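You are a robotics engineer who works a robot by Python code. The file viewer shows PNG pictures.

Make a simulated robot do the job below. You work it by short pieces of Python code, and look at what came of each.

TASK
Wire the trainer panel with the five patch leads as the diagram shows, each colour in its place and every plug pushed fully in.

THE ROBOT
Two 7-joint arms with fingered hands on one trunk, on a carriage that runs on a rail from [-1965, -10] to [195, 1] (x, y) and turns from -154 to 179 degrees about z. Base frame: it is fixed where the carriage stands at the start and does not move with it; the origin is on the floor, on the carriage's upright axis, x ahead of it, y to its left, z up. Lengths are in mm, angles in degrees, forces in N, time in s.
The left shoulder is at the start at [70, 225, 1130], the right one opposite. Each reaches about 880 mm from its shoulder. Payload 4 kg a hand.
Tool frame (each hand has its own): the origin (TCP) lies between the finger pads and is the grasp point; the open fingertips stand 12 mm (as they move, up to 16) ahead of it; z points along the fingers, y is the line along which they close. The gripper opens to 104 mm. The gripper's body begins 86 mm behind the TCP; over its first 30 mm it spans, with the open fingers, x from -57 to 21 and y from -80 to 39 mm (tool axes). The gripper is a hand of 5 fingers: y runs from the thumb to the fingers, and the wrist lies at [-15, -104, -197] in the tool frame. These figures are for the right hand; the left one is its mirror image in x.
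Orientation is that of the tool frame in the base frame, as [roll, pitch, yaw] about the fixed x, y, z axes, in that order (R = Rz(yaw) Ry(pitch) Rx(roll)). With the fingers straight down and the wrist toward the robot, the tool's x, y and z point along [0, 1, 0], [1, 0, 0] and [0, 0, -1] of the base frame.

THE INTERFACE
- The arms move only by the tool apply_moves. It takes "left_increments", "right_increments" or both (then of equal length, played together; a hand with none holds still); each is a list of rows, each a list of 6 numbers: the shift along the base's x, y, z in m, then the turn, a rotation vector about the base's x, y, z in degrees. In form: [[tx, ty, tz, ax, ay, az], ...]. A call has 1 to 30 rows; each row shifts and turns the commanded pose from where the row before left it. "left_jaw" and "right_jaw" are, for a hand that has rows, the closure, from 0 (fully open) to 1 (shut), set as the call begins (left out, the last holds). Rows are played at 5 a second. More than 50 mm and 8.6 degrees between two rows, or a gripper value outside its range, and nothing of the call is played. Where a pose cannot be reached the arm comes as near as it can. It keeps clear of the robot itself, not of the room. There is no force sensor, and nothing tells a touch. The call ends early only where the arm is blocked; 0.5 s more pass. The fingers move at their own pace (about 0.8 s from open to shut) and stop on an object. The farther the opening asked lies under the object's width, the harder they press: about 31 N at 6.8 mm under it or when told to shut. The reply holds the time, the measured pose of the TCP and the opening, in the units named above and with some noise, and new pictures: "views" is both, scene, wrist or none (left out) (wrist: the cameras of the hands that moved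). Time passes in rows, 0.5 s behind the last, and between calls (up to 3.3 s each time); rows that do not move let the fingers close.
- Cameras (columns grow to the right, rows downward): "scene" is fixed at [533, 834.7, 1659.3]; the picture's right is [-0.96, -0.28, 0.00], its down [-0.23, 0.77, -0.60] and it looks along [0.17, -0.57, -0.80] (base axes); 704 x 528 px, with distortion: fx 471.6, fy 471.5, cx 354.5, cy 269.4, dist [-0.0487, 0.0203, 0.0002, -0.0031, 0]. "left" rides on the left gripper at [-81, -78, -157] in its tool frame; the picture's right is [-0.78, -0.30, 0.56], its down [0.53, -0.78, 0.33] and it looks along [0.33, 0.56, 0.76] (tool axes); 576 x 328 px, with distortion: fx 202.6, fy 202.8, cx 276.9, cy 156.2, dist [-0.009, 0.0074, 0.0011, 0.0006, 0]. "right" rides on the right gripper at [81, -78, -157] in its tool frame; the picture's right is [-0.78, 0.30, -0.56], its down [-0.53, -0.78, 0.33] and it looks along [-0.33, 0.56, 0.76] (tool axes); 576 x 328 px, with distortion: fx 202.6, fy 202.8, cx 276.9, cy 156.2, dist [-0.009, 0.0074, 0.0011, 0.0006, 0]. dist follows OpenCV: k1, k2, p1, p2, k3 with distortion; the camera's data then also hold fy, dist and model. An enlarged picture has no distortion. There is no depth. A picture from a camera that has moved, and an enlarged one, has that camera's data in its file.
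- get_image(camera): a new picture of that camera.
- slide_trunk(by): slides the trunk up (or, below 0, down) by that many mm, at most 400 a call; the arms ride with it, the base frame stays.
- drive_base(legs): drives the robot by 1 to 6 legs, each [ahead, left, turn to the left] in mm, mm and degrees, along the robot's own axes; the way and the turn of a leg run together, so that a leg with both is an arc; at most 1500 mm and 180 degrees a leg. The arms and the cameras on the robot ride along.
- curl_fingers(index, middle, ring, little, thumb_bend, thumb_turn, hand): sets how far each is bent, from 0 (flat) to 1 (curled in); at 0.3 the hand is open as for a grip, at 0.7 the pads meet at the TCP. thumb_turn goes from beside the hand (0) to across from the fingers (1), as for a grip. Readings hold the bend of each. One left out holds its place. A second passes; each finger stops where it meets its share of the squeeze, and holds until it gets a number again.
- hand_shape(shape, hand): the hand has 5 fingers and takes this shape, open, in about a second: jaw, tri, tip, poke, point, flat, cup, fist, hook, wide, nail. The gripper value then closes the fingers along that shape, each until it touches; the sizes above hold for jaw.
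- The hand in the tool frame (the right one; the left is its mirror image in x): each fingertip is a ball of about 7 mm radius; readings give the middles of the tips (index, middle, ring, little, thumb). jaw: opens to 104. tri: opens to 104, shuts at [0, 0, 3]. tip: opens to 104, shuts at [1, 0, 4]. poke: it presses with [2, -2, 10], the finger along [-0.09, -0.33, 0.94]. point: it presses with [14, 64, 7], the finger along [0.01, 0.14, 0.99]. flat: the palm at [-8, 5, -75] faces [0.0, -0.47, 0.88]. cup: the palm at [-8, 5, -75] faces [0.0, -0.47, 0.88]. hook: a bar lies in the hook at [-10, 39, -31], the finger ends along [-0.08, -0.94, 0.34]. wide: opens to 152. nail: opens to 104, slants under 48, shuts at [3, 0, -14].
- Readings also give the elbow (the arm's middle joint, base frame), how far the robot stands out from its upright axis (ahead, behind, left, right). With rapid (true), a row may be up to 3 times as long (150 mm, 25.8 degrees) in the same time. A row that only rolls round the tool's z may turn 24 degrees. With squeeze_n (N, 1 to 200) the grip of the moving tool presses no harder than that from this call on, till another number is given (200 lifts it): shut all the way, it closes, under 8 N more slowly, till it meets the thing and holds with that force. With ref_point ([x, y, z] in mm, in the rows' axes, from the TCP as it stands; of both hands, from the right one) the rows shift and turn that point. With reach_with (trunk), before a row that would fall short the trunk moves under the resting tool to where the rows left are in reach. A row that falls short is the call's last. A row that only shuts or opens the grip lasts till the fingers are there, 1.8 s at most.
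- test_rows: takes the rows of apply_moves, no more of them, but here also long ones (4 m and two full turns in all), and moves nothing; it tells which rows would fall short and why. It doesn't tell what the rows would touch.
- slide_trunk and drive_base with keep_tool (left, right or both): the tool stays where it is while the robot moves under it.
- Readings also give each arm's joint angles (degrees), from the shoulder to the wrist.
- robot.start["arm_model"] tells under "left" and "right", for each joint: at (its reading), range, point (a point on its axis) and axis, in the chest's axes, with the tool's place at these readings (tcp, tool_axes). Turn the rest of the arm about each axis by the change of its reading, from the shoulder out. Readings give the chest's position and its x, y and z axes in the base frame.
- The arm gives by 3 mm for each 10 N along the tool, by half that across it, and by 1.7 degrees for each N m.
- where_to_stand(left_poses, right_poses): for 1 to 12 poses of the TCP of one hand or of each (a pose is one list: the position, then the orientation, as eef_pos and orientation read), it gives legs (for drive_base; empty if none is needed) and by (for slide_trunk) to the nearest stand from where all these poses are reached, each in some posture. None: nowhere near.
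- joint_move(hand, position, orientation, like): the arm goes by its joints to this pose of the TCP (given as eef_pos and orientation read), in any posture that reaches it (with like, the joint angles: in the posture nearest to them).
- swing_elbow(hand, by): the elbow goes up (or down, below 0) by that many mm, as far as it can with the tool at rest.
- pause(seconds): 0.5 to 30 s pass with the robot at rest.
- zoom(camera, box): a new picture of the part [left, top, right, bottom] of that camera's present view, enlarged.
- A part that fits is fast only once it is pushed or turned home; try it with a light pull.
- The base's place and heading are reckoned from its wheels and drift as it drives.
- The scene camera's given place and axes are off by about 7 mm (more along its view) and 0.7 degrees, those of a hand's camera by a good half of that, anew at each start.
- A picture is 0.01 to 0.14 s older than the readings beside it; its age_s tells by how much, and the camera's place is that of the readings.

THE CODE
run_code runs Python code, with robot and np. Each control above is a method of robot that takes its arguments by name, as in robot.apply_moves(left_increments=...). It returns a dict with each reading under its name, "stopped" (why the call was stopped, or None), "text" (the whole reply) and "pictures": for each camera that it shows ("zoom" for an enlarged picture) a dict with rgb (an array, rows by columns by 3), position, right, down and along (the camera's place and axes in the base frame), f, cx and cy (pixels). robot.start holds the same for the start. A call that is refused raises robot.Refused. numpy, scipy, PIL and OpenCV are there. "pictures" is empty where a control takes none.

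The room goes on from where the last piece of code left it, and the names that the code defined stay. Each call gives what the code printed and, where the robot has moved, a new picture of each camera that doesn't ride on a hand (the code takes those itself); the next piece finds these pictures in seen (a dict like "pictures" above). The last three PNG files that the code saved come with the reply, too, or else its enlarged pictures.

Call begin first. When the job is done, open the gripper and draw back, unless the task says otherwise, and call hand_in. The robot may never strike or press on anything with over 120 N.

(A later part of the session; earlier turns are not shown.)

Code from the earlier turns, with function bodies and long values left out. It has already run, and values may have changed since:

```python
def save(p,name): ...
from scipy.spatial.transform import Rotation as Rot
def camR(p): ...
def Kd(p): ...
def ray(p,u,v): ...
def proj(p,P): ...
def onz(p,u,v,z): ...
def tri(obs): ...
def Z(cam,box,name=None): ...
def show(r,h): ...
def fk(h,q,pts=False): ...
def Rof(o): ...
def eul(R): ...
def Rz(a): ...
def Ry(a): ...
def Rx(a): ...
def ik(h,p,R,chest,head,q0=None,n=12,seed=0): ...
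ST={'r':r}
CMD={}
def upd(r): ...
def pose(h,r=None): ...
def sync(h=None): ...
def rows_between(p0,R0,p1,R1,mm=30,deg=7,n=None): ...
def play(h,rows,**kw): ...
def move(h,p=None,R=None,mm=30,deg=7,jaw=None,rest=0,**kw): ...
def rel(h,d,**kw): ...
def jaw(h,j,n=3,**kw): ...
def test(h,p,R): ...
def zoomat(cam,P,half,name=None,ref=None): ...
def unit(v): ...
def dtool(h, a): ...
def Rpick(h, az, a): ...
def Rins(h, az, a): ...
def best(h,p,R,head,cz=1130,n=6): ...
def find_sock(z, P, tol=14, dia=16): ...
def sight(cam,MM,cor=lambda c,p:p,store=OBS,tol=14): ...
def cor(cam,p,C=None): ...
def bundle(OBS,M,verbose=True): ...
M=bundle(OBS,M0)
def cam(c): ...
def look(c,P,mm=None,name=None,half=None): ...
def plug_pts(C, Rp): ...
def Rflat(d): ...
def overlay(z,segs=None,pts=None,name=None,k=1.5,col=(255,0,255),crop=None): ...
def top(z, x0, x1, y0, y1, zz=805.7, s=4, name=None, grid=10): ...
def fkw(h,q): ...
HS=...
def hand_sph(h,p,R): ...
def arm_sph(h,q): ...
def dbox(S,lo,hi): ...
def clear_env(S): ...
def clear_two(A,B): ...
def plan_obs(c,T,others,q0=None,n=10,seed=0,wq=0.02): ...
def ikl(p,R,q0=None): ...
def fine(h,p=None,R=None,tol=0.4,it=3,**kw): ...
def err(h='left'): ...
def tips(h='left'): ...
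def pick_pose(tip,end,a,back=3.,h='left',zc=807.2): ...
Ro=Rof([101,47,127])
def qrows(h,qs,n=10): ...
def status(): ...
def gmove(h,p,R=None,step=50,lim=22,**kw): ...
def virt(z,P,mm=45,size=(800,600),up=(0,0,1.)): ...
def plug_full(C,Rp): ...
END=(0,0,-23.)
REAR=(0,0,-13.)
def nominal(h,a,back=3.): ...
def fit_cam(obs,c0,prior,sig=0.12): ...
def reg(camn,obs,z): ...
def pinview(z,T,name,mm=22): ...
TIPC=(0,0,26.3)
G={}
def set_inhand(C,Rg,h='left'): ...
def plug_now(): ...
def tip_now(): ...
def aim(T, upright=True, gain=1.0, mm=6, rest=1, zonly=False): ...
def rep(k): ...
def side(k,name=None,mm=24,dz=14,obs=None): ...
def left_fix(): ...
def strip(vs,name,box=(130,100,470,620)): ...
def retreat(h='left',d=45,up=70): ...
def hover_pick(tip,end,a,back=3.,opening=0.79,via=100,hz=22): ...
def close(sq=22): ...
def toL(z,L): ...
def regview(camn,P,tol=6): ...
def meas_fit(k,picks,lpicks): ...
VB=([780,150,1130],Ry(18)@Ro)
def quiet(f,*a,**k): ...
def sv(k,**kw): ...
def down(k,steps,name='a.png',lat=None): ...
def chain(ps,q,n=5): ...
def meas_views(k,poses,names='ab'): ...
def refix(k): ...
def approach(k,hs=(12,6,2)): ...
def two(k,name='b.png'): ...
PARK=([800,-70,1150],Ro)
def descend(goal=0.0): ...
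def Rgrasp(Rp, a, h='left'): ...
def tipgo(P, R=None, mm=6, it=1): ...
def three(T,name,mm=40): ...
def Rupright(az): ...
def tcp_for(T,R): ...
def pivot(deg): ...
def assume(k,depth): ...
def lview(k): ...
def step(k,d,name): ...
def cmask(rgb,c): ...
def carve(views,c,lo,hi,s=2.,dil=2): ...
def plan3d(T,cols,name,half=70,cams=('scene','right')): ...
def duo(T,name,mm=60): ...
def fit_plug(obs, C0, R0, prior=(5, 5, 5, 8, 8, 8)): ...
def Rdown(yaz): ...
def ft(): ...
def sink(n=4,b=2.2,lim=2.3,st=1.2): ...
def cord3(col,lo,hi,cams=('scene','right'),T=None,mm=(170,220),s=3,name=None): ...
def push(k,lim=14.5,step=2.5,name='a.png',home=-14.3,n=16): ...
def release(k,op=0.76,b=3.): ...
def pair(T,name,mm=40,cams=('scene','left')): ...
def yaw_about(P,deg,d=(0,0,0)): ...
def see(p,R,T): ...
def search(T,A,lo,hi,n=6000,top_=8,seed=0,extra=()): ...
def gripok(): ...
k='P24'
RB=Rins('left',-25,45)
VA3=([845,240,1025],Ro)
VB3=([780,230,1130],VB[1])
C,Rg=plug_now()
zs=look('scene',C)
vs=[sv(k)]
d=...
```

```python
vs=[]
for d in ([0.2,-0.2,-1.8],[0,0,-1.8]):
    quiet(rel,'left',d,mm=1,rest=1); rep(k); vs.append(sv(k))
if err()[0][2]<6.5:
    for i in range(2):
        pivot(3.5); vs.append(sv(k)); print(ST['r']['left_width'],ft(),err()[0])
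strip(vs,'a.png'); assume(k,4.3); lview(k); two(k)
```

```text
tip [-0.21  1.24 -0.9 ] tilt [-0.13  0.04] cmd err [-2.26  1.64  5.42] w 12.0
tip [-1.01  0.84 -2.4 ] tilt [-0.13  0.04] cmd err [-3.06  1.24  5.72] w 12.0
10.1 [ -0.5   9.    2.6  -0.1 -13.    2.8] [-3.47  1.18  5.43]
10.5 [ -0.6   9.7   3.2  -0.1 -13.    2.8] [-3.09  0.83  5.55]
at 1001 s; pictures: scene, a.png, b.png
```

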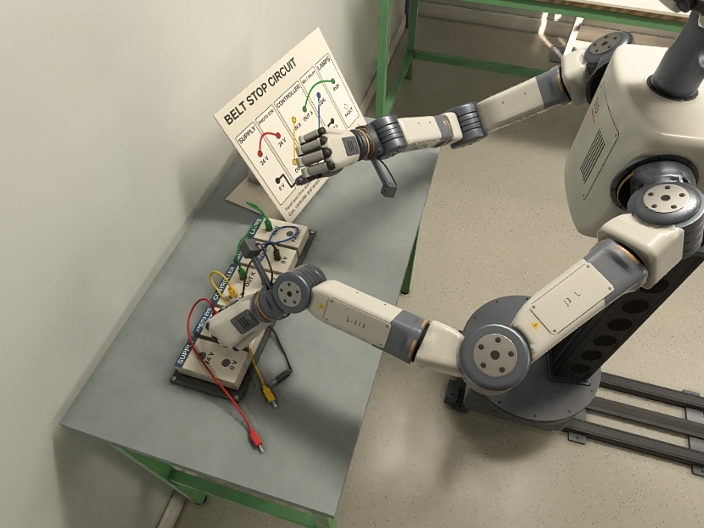

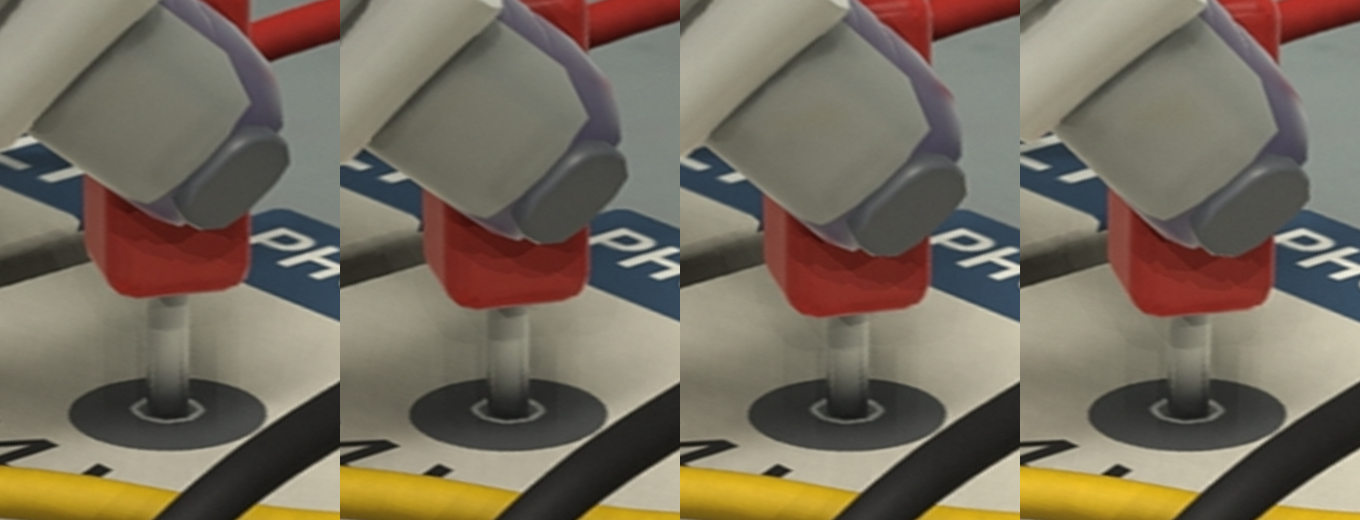

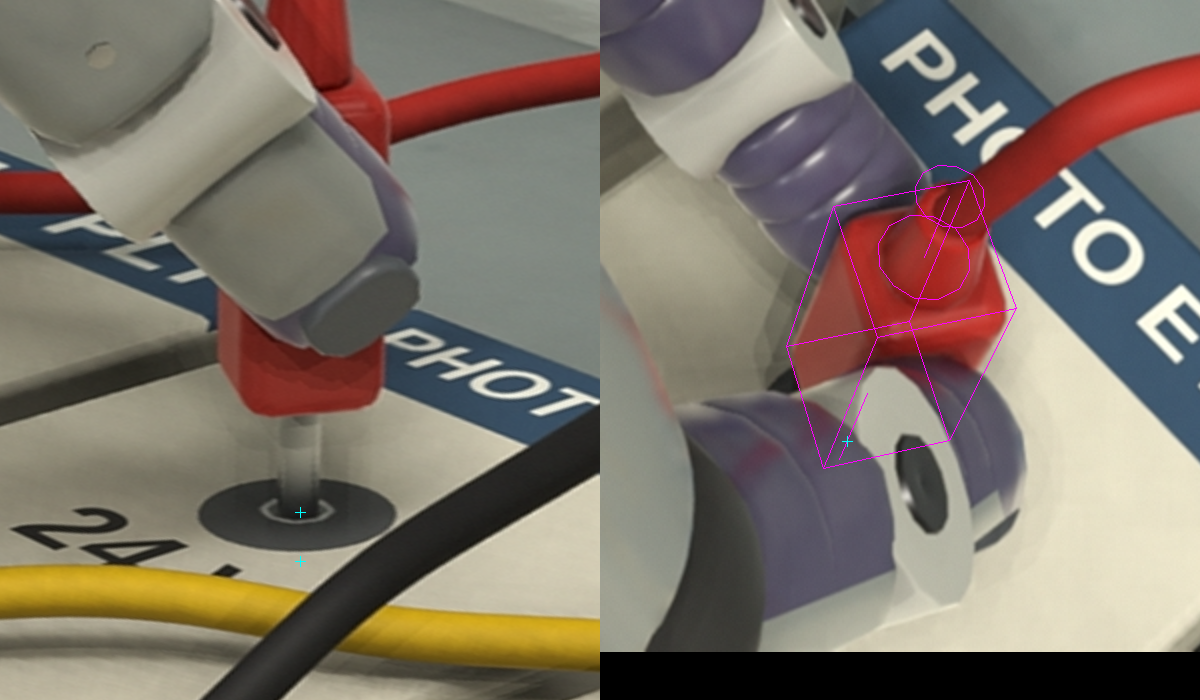

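```python
jaw('left',1.0,n=3,squeeze_n=21); print(ST['r']['left_width'],ft(),gripok())
if gripok(): push(k,lim=17,home=-15,n=4,step=2.3)
lview(k); two(k)
```

```text
9.6 [ -1.4   9.1   4.3  -0.1 -13.    2.8] True
tip [-0.35  1.17 -6.29] tilt [ 0.09 -0.04] cmd err [-3.49  2.03  5.85] w 9.9
tip [ 0.02  0.98 -6.78] tilt [ 0.21 -0.01] cmd err [-3.19  1.83  7.65] w 8.8
tip [  1.33   0.89 -11.08] tilt [ 0.21 -0.01] cmd err [-1.89  1.73  5.65] w 8.8
tip [ 0.17  0.64 -9.27] tilt [ 0.28 -0.11] cmd err [-3.09  1.53  9.75] w 8.8
[ -1.3   9.4   3.1  -1.3 -11.3   1.6]
at 1005 s; pictures: scene, a.png, b.png
```

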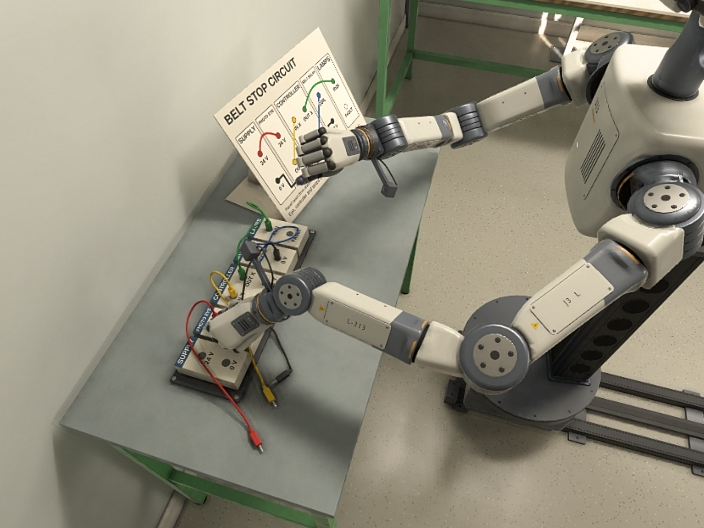

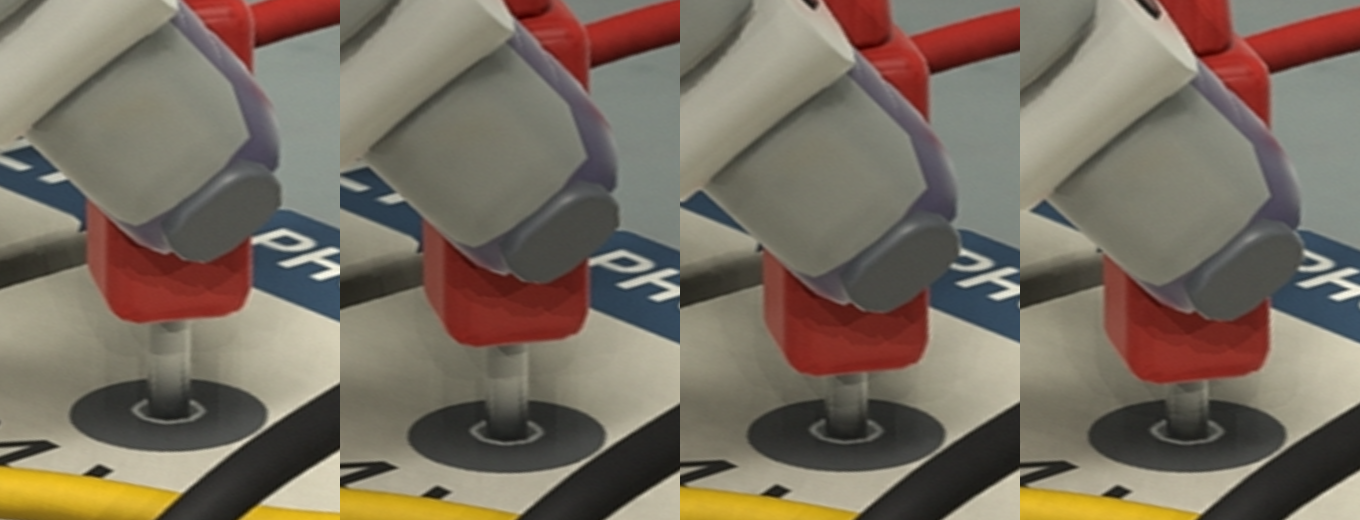

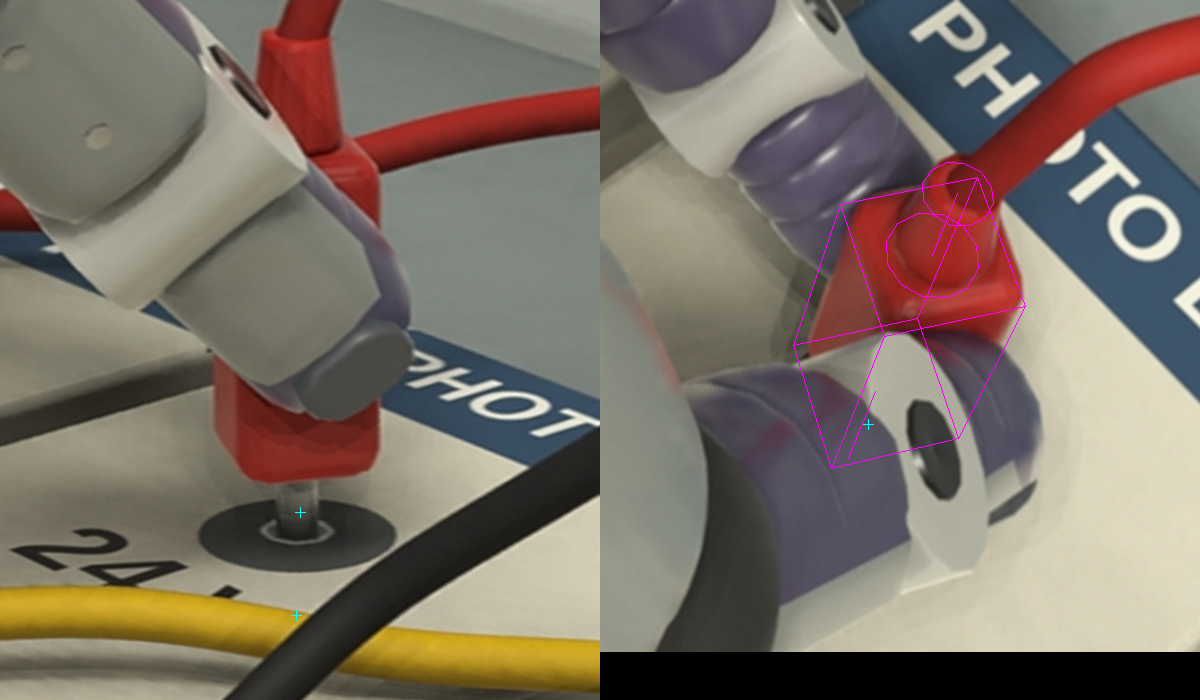

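```python
assume(k,9.0); push(k,lim=18,home=-14.3,n=6,step=2.2); lview(k); two(k)
```

```text
tip [ 0.1  0.  -9.4] tilt [ 0. -0.] cmd err [-2.99  1.53 11.55] w 8.8
tip [  0.31  -0.67 -11.8 ] tilt [0.03 0.07] cmd err [-2.79  0.83 11.35] w 8.8
tip [  0.6    0.19 -11.09] tilt [0.17 0.16] cmd err [-2.59  1.63 14.25] w 8.8
tip [  0.43  -0.33 -15.2 ] tilt [0.05 0.13] cmd err [-2.69  1.13 12.35] w 8.8
tip [ -0.37  -0.   -17.08] tilt [ 0.21 -0.01] cmd err [-3.59  1.53 12.65] w 8.8
tip [ -0.54   0.07 -17.38] tilt [0.27 0.12] cmd err [-3.79  1.53 14.55] w 8.8
bottomed
[ -1.3   9.4   3.1  -1.  -11.6   2. ]
at 1010 s; pictures: scene, a.png, b.png
```

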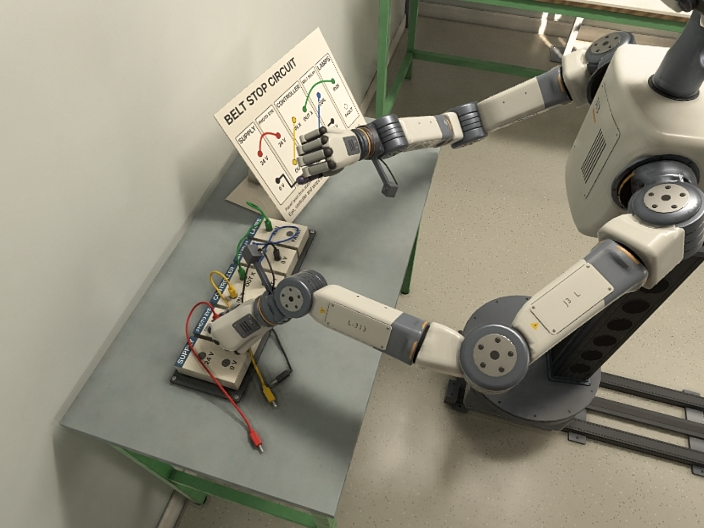

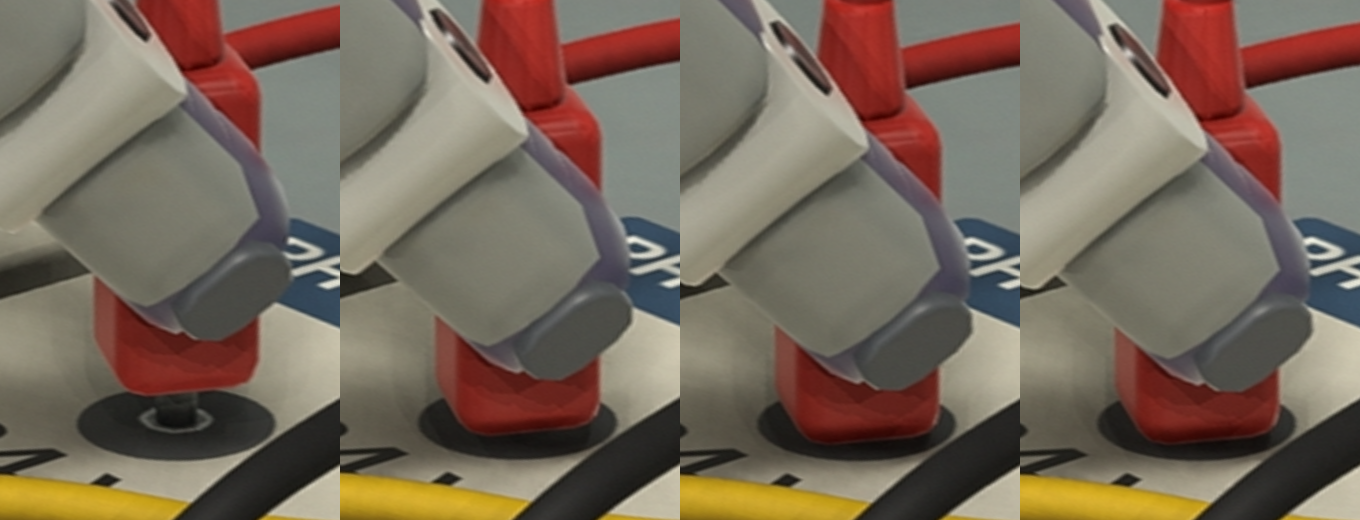

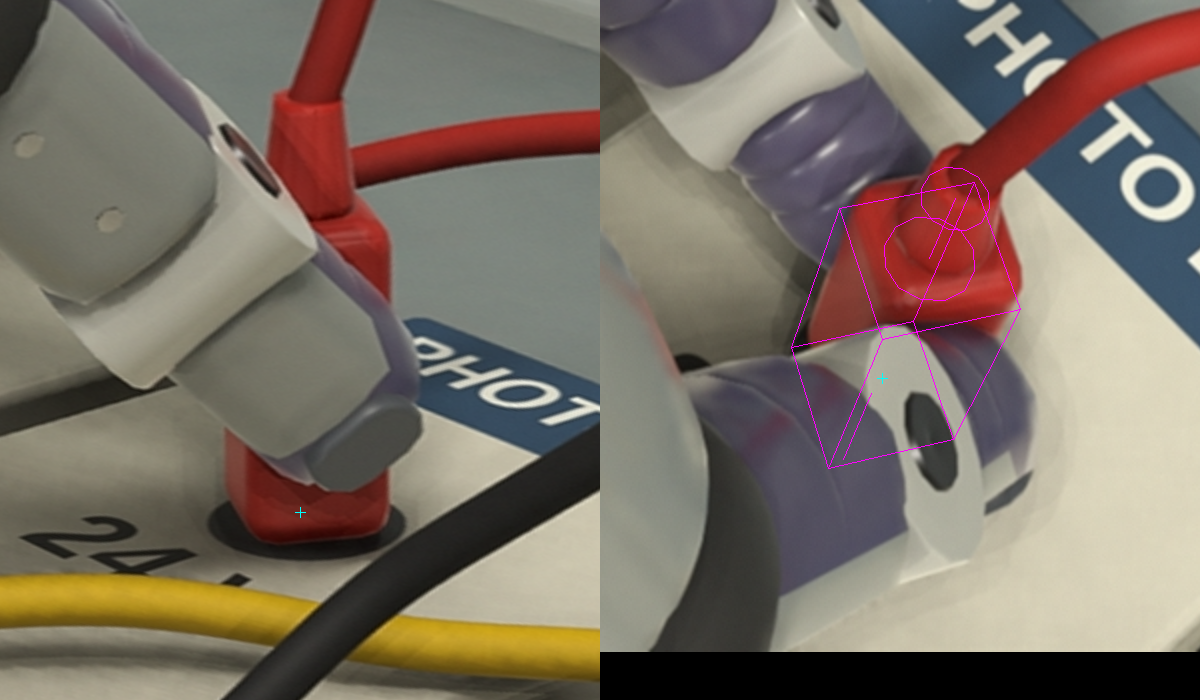

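```python
release(k,op=0.77,b=4.5)
quiet(gmove,'left',CMD['left'][0]+[-25,15,70],mm=15,rest=1)
quiet(gmove,'right',[800,120,1120],Ro,mm=30); quiet(gmove,'right',[800,30,1130],Ro,mm=30); quiet(gmove,'right',*PARK,mm=30)
quiet(gmove,'left',[760,400,1040],Rpick('left',60,60),mm=30,deg=6,rest=1); print(status())
z=look('scene',[820,570,820],mm=170); save(z,'c.png'); top(z,720,880,470,700,name='b.png',s=4.5)
```

```text
tip [ -0.17   0.66 -15.43] tilt [-0.28  0.11] cmd err [-3.09  2.13  6.5 ] w 8.5
tip [  0.09  -0.22 -15.02] tilt [-0.33 -0.02] cmd err [-2.79  1.33  3.9 ] w 7.7
{'L': np.float64(306.0), 'R': np.float64(208.0), 'LR': np.float64(356.0)}
at 1035 s; pictures: scene, a.png, c.png, b.png
```

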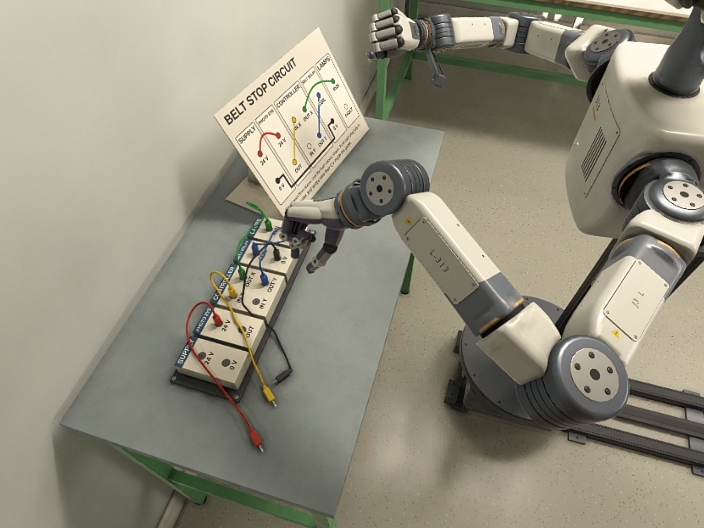

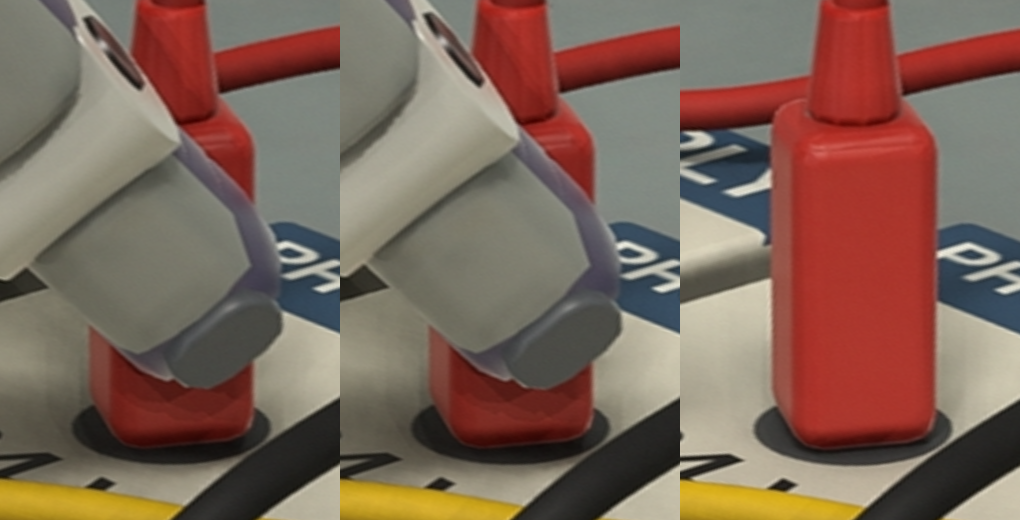

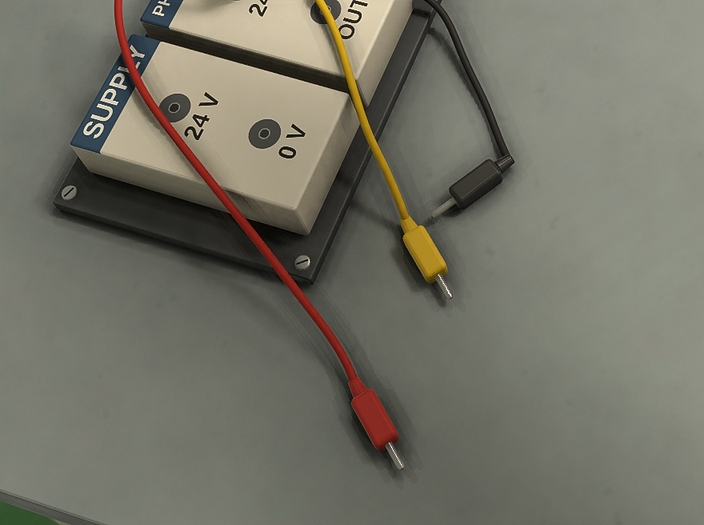

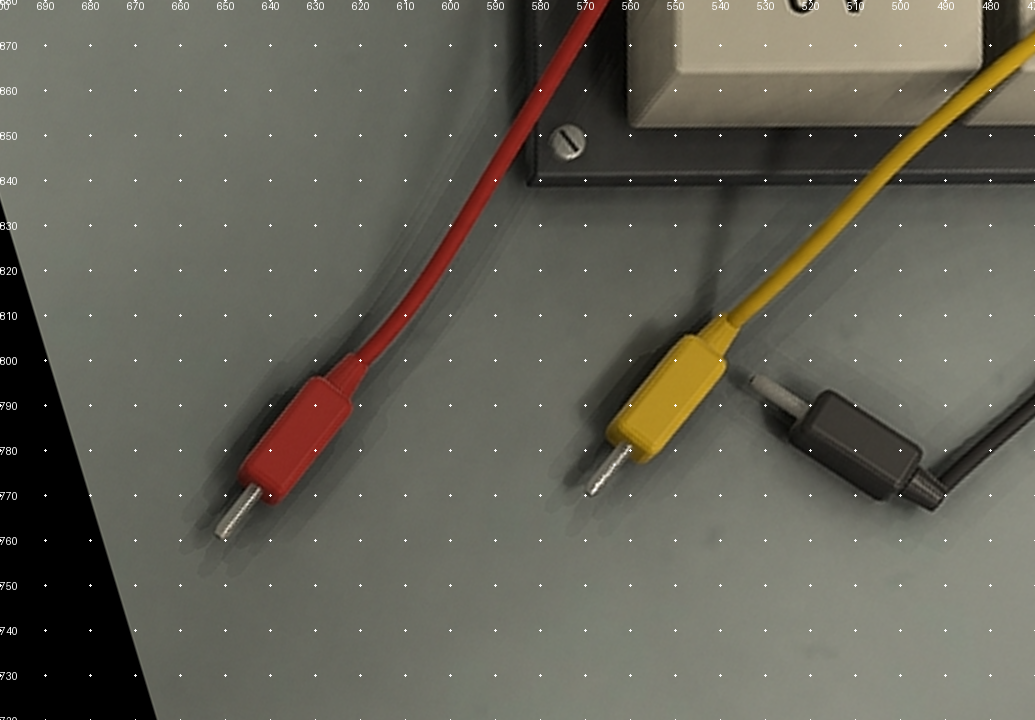

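```python
k='S24'; tip=[760.3,651.5]; end=[800.7,620.3]
for a in (45,50,55,60):
    pp,Rp=pick_pose(np.array(tip),np.array(end),a,3.); q=ikl(pp,Rp)
    S=hand_sph('left',pp,Rp); print(a,q,'cam',(pp+Rp@np.array([-81,-78,-157.])).round(),clear_env(arm_sph('left',q)[4:]).min(1).round() if q is not None else None,test('left',pp+[0,0,90],Rp)[:30])
print(HS)
```

```text
45 None cam [872. 467. 864.] None every row is in reach
left fin
50 [ 70.  23. -60.  22.  10. -77.  37.] cam [868. 470. 878.] [ 50.   7. 305. 233.] every row is in reach
left fin
55 [ 70.  29. -65.  31.  19. -78.  41.] cam [862. 474. 893.] [ 70.  27. 318. 237.] every row is in reach
left fin
60 [ 70.  34. -69.  38.  26. -78.  45.] cam [856. 479. 906.] [ 81.  38. 328. 246.] every row is in reach
left fin
[[   0.    0.   -8.   22.]
 [ -15.    5.  -55.   52.]
 [ -15.  -25. -100.   48.]
 [ -15.  -65. -145.   42.]
 [ -15. -104. -197.   55.]
 [  81.  -78. -157.   28.]
 [  45.  -78. -160.   18.]]
at 1035 s; pictures: scene
```

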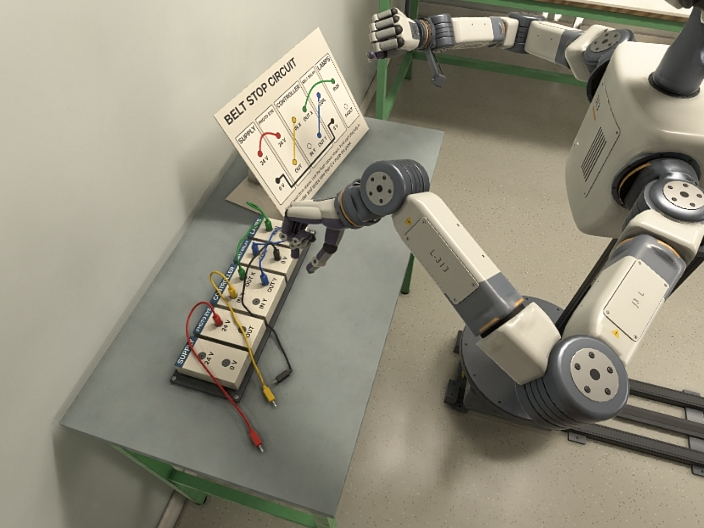

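```python
quiet(gmove,'left',[770,560,1000],Rpick('left',120,58),mm=30,deg=6)
quiet(hover_pick,tip,end,55,back=3.,opening=0.80); print(status(),pose('left')[0]-G['pp'],ST['r']['left_joint angles'])
```

```text
{'L': np.float64(48.0), 'R': np.float64(210.0), 'LR': np.float64(456.0)} [ 0.95  0.24 27.96] [75.2, 32.1, -79.1, 34.7, 30.5, -79.9, 43.3]
at 1044 s; pictures: scene, a.png, b.png
```

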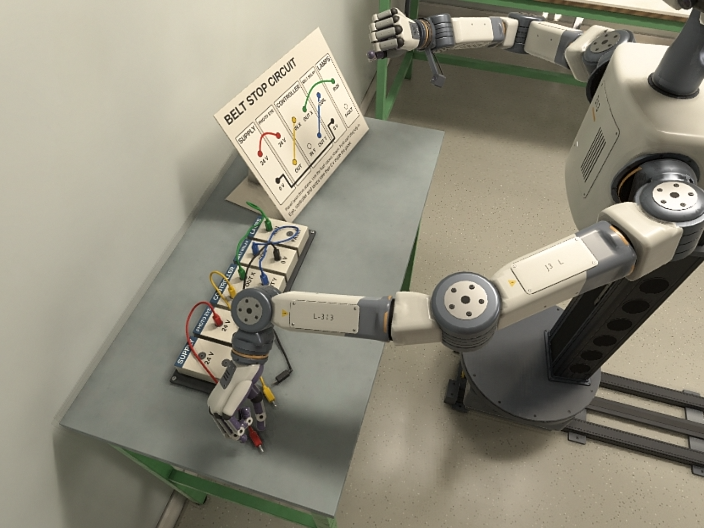

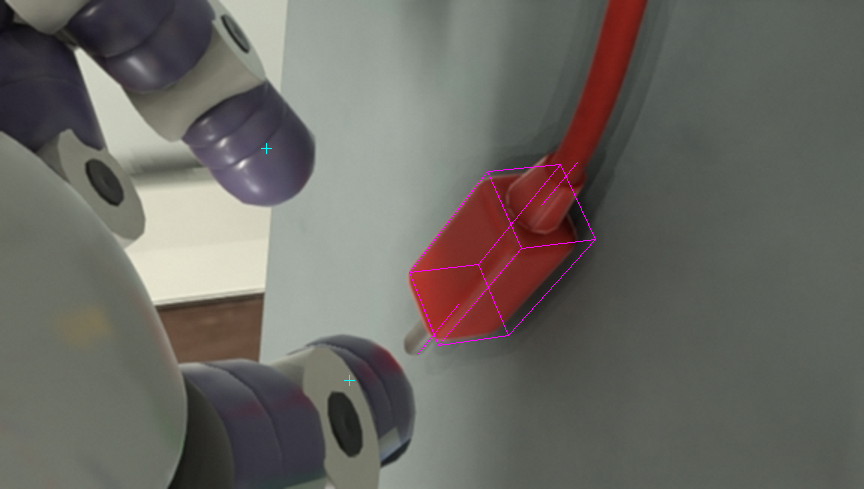

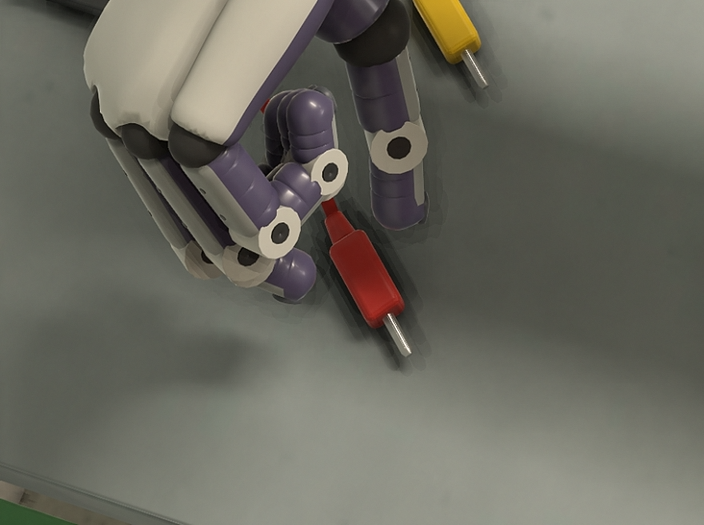

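```python
descend()
r=jaw('left',0.885,n=3); print(r['left_width'],ft(),tips()[:,2],err()[0]); sink(b=4.8,n=2)
close(14); print(tips(),err()[0]); pair(tips().mean(0),'a.png')
quiet(rel,'left',[0,0,22],mm=5,rest=1); set_inhand(*nominal('left',55,3.)); print(ST['r']['left_width'],ft())
quiet(rel,'left',[20,-10,90],mm=12,rest=1)
RB=Rins('left',-25,55)
quiet(gmove,'left',[860,590,1010],RB,mm=12,deg=4,rest=1); print(status(),ST['r']['left_width'],ft())
look('scene',[930,530,900],mm=170,name='b.png'); look('left',[930,530,900],mm=170,name='c.png')
```

```text
-4.9 meas-target [-0.35  0.84  1.66] excess -0.3 tips z [809.24 809.99]
-6.4 meas-target [-0.25  0.54  1.36] excess 0.9 tips z [808.97 809.55]
-7.9 meas-target [-0.35  1.24  0.56] excess 1.6 tips z [808.22 809.09]
-9.4 meas-target [ 1.35 -0.16  0.36] excess 2.9 tips z [808.01 808.91]
eased [-0.65 -0.26  1.06] [809.15 809.61]
13.2 [ -0.8   9.3   2.6   0.8 -13.8   2.1] [808.47 809.67] [-2.91 -1.39  8.56]
width 13.9 11.7 [ -2.5   8.8   3.5  -0.3 -11.9   2.1]
[[791.79 639.9  807.77]
 [778.41 624.05 810.01]] [-3.91  0.41  9.56]
10.0 [ -1.5  10.1   4.4  -0.9 -11.9   2.9]
{'L': np.float64(261.0), 'R': np.float64(215.0), 'LR': np.float64(488.0)} 9.0 [ -0.8  10.2   4.   -0.3 -13.2   2.7]
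at 1065 s; pictures: scene, a.png, b.png, c.png
```

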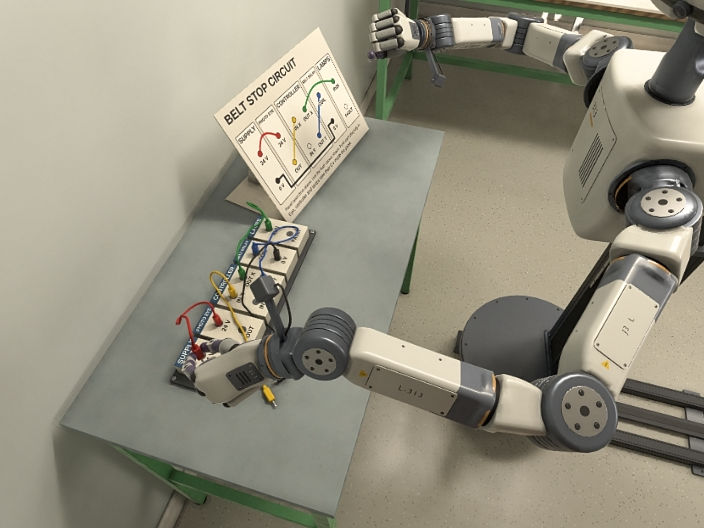

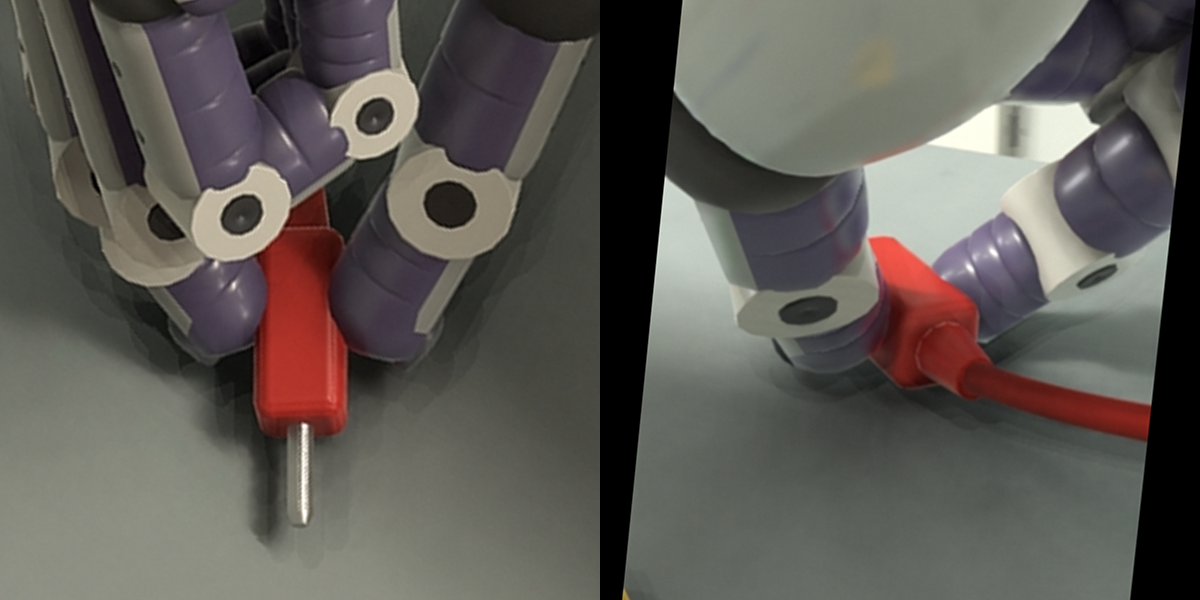

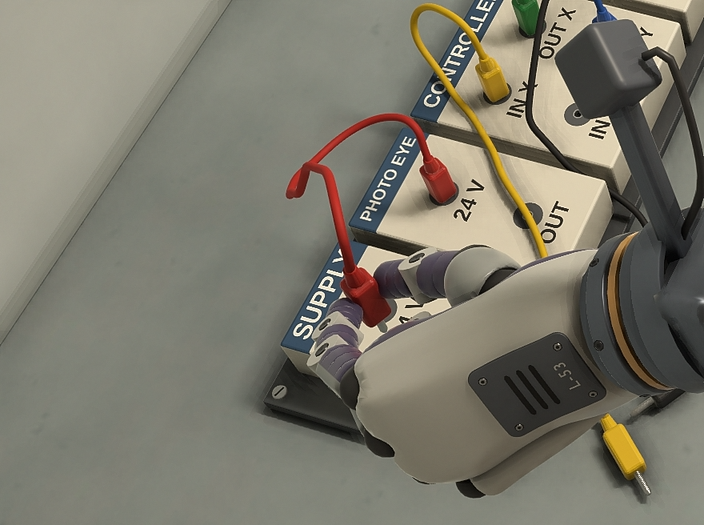

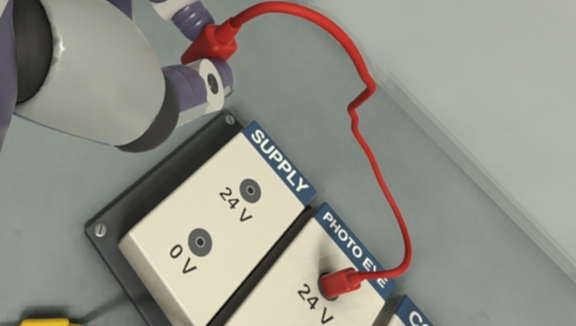

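```python
quiet(gmove,'left',tcp_for(M[k]+[5,10,80],RB),RB,mm=10,deg=4); quiet(gmove,'left',tcp_for(M[k]+[5,0,40],RB)-err()[0],RB,mm=8,rest=1)
VA5=([842,315,1060],Rot.from_euler('y',5,degrees=True).as_matrix()@Ro); VB5=([780,290,1140],VB[1])
print(test('right',np.array(VB5[0],float),VB5[1])[:40],test('right',np.array(VA5[0],float),VA5[1])[:40])
quiet(gmove,'right',[790,80,1130],Ro,mm=30)
meas_views(k,[VB5,VA5]); print(status(),ST['r']['left_width'],ft())
```

```text
every row is in reach
right fingertips a every row is in reach
right fingertips a
right 2 reg [ 0.32  0.64  0.41 -0.1   0.06 -0.06] 0.01
left 1 reg [ 0.38 -0.5   0.31  0.04  0.03 -0.  ] 0.0
right 2 reg [ 0.15  1.37  0.95 -0.06  0.08 -0.08] 0.02
left 1 reg [ 0.36 -0.49  0.3   0.04  0.03 -0.  ] 0.0
{'L': np.float64(148.0), 'R': np.float64(92.0), 'LR': np.float64(132.0)} 10.1 [ -0.8  10.2   4.   -1.  -12.9   3. ]
at 1082 s; pictures: scene, a.png, b.png, c.png
```

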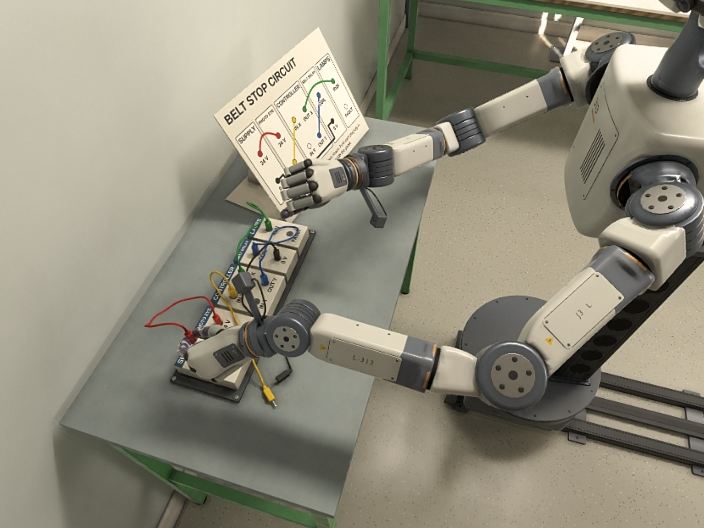

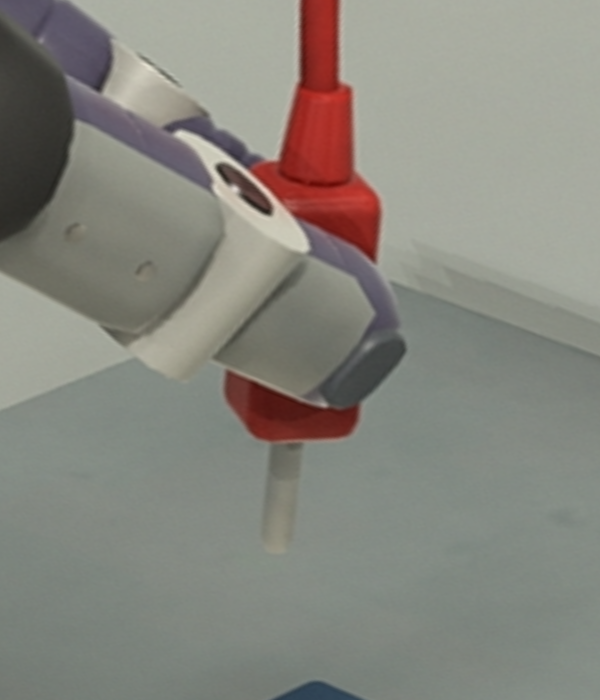

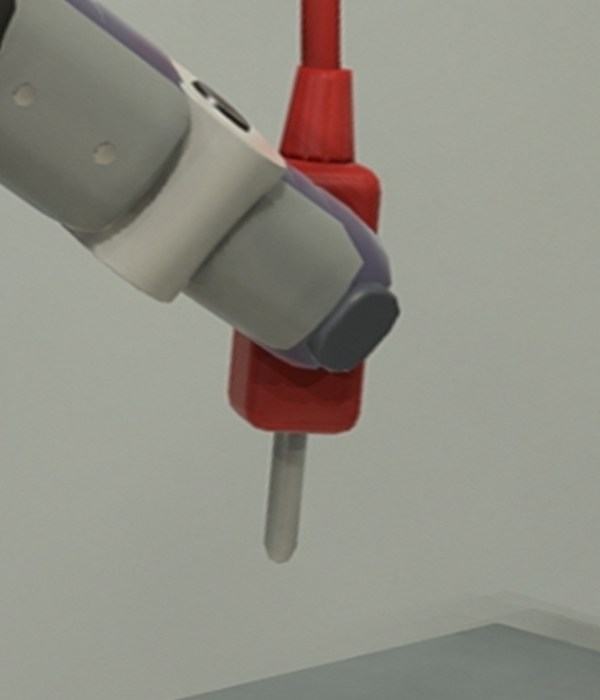

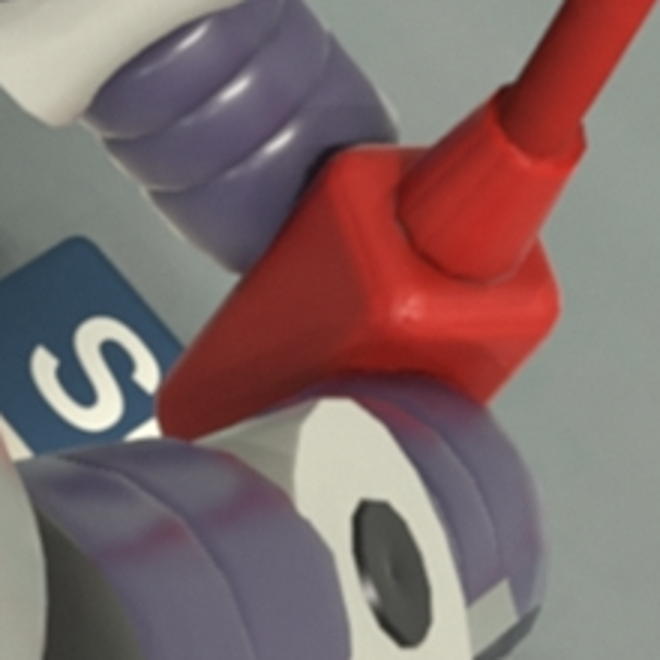

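```python
meas_fit(k,[[(278,540,TIPC),(324,88,END)],[(281,547,TIPC),(326,69,END)]],[(537,122,END),(465,222,REAR)])
d=G['R'][:,2]; print('a',np.degrees(np.arctan2(d[0],d[2])),d,'offset of grip from axis', G['R'].T@(np.array(ST['r']['left_fingertips'])[[0,4]].mean(0)-G['C']))
approach(k,hs=(18,9,3)); print(status(),ft()); C,Rg=plug_now(); P=np.array(ST['r']['left_fingertips'])@pose('left')[1].T+pose('left')[0]; print(P-M[k])
z,_=regview('right',M[k]+[-30,20,15],7); save(virt(z,M[k]+[-30,20,15],75),'c.png')
```

```text
res [0.41 0.81 0.46 0.21 0.17 0.88]
tip [ 2.63  0.57 39.16] tilt [-4.51  3.29] cmd err [-4.53 -0.57  4.26] w 10.1
a 60.39490563211139 [0.87 0.03 0.49] offset of grip from axis [ 3.46 -1.87 -2.96]
1 tip [-0.28  0.74 18.43] tilt [-0.06  0.29] cmd err [-4.07 -0.95  4.23] w 10.0
0 tip [1.18 0.13 7.69] tilt [-0.18  0.31] cmd err [-3.65  0.98  5.36] w 9.4
0 tip [-1.91  0.42  2.71] tilt [-0.16  0.3 ] cmd err [-4.97  1.61  3.65] w 9.4
{'L': np.float64(113.0), 'R': np.float64(92.0), 'LR': np.float64(146.0)} [ -0.8  10.2   4.   -0.2 -13.4   3.4]
[[ -0.06  11.41  33.61]
 [-58.53  25.1   57.98]
 [-72.86  29.25  46.21]
 [-82.23  31.16  37.3 ]
 [-10.72  -9.66  33.92]]
right 1 reg [ 0.41  1.38  0.65 -0.09  0.09 -0.1 ] 0.0
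at 1085 s; pictures: scene, a.png, b.png, c.png
```

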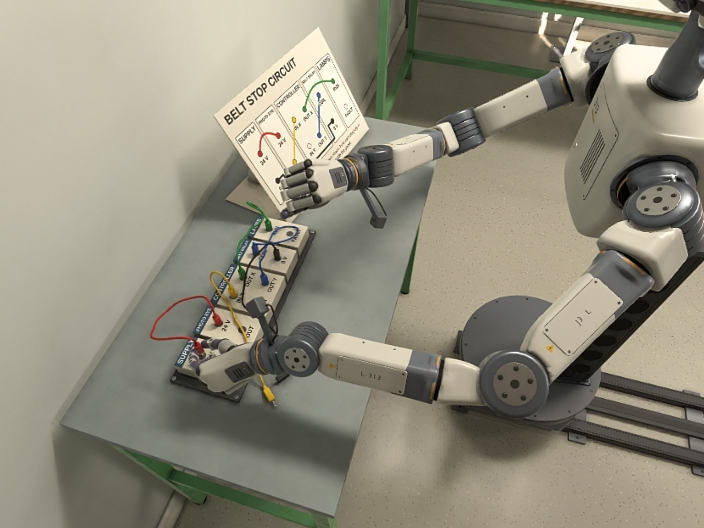

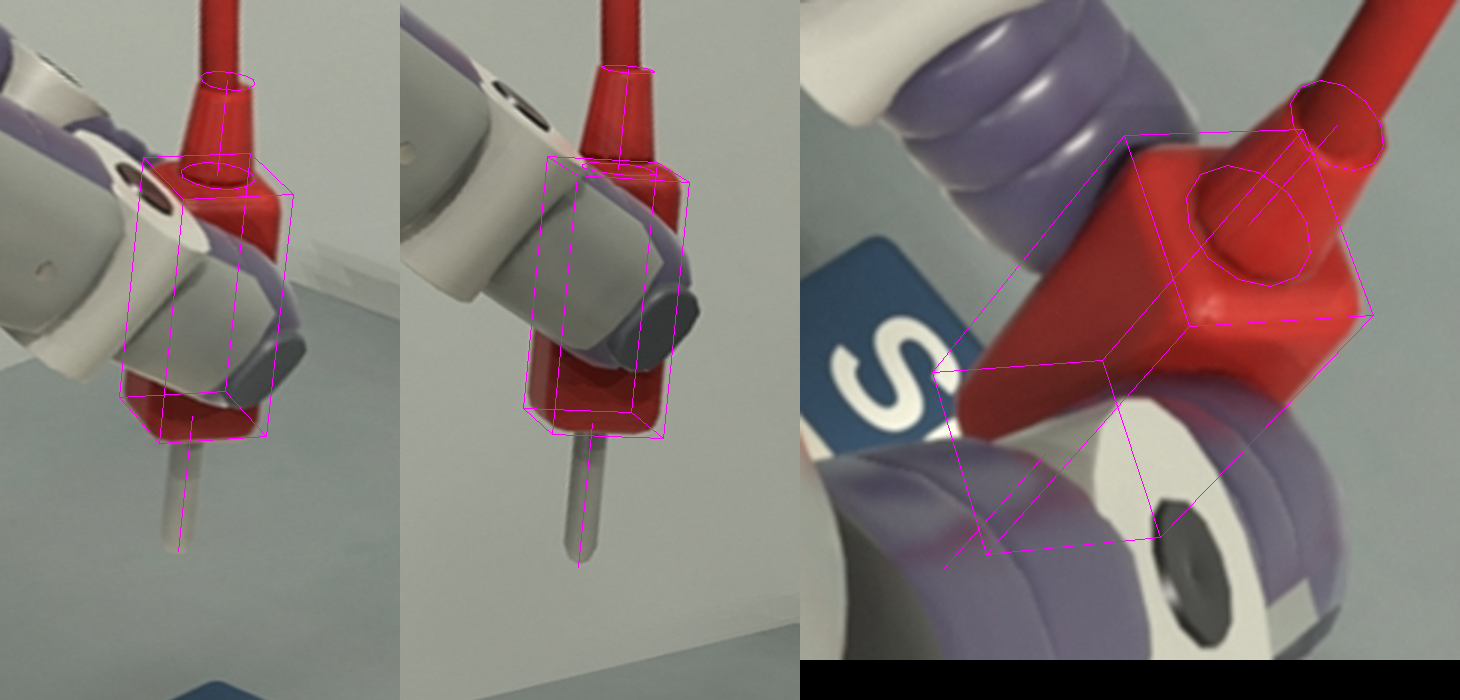

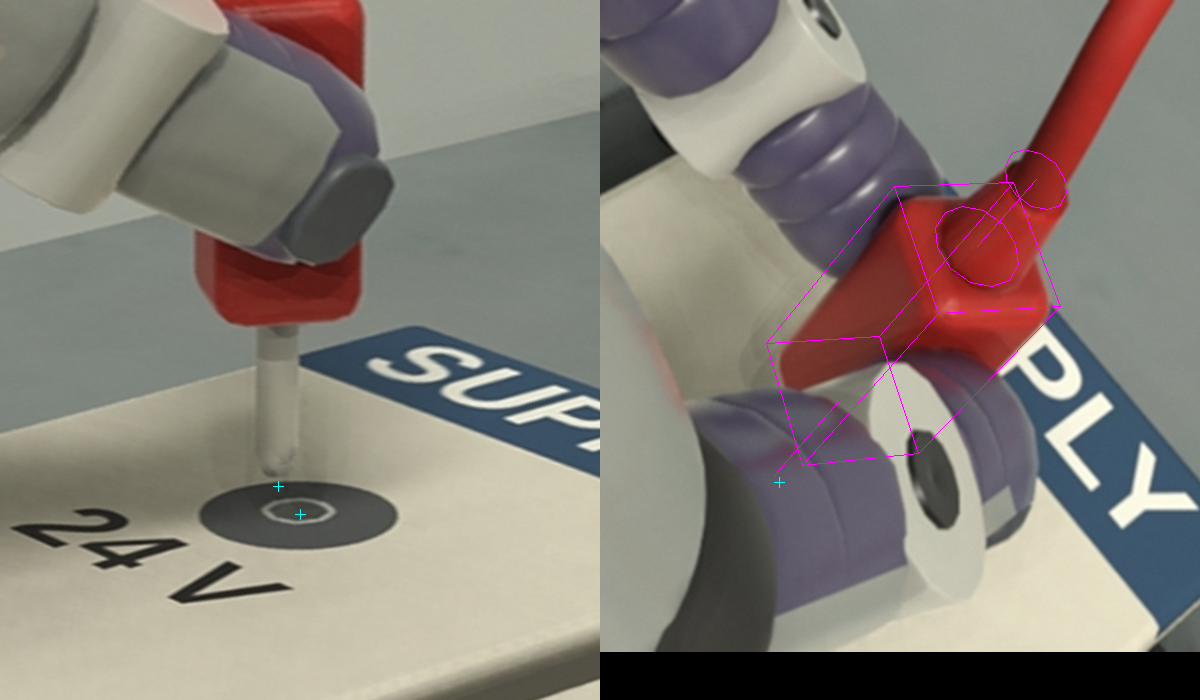

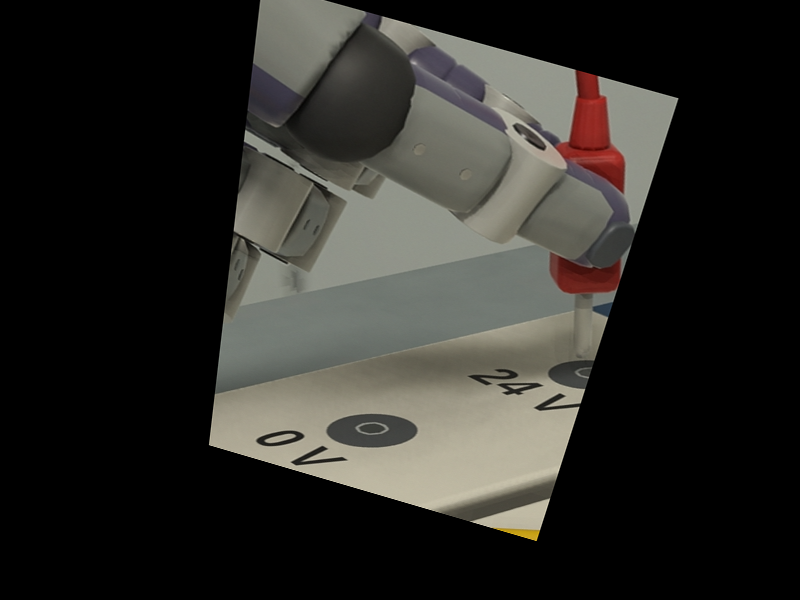

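```python
vs=[]
for d in ([2.0,0,-1.0],[0,0,-1.5],[0,0,-1.5]):
    quiet(rel,'left',d,mm=1,rest=1); rep(k); vs.append(sv(k))
strip(vs,'a.png'); print(ft())
```

```text
tip [ 1.36 -0.74  4.41] tilt [-0.2  0.2] cmd err [-3.67  0.51  6.35] w 9.4
tip [-0.42 -0.89  3.01] tilt [-0.16  0.3 ] cmd err [-5.47  0.31  6.45] w 9.4
tip [ 0.38 -1.19 -0.19] tilt [-0.16  0.3 ] cmd err [-4.67  0.01  4.75] w 9.4
[ -0.8  10.2   4.   -0.2 -13.4   3.4]
at 1087 s; pictures: scene, a.png
```

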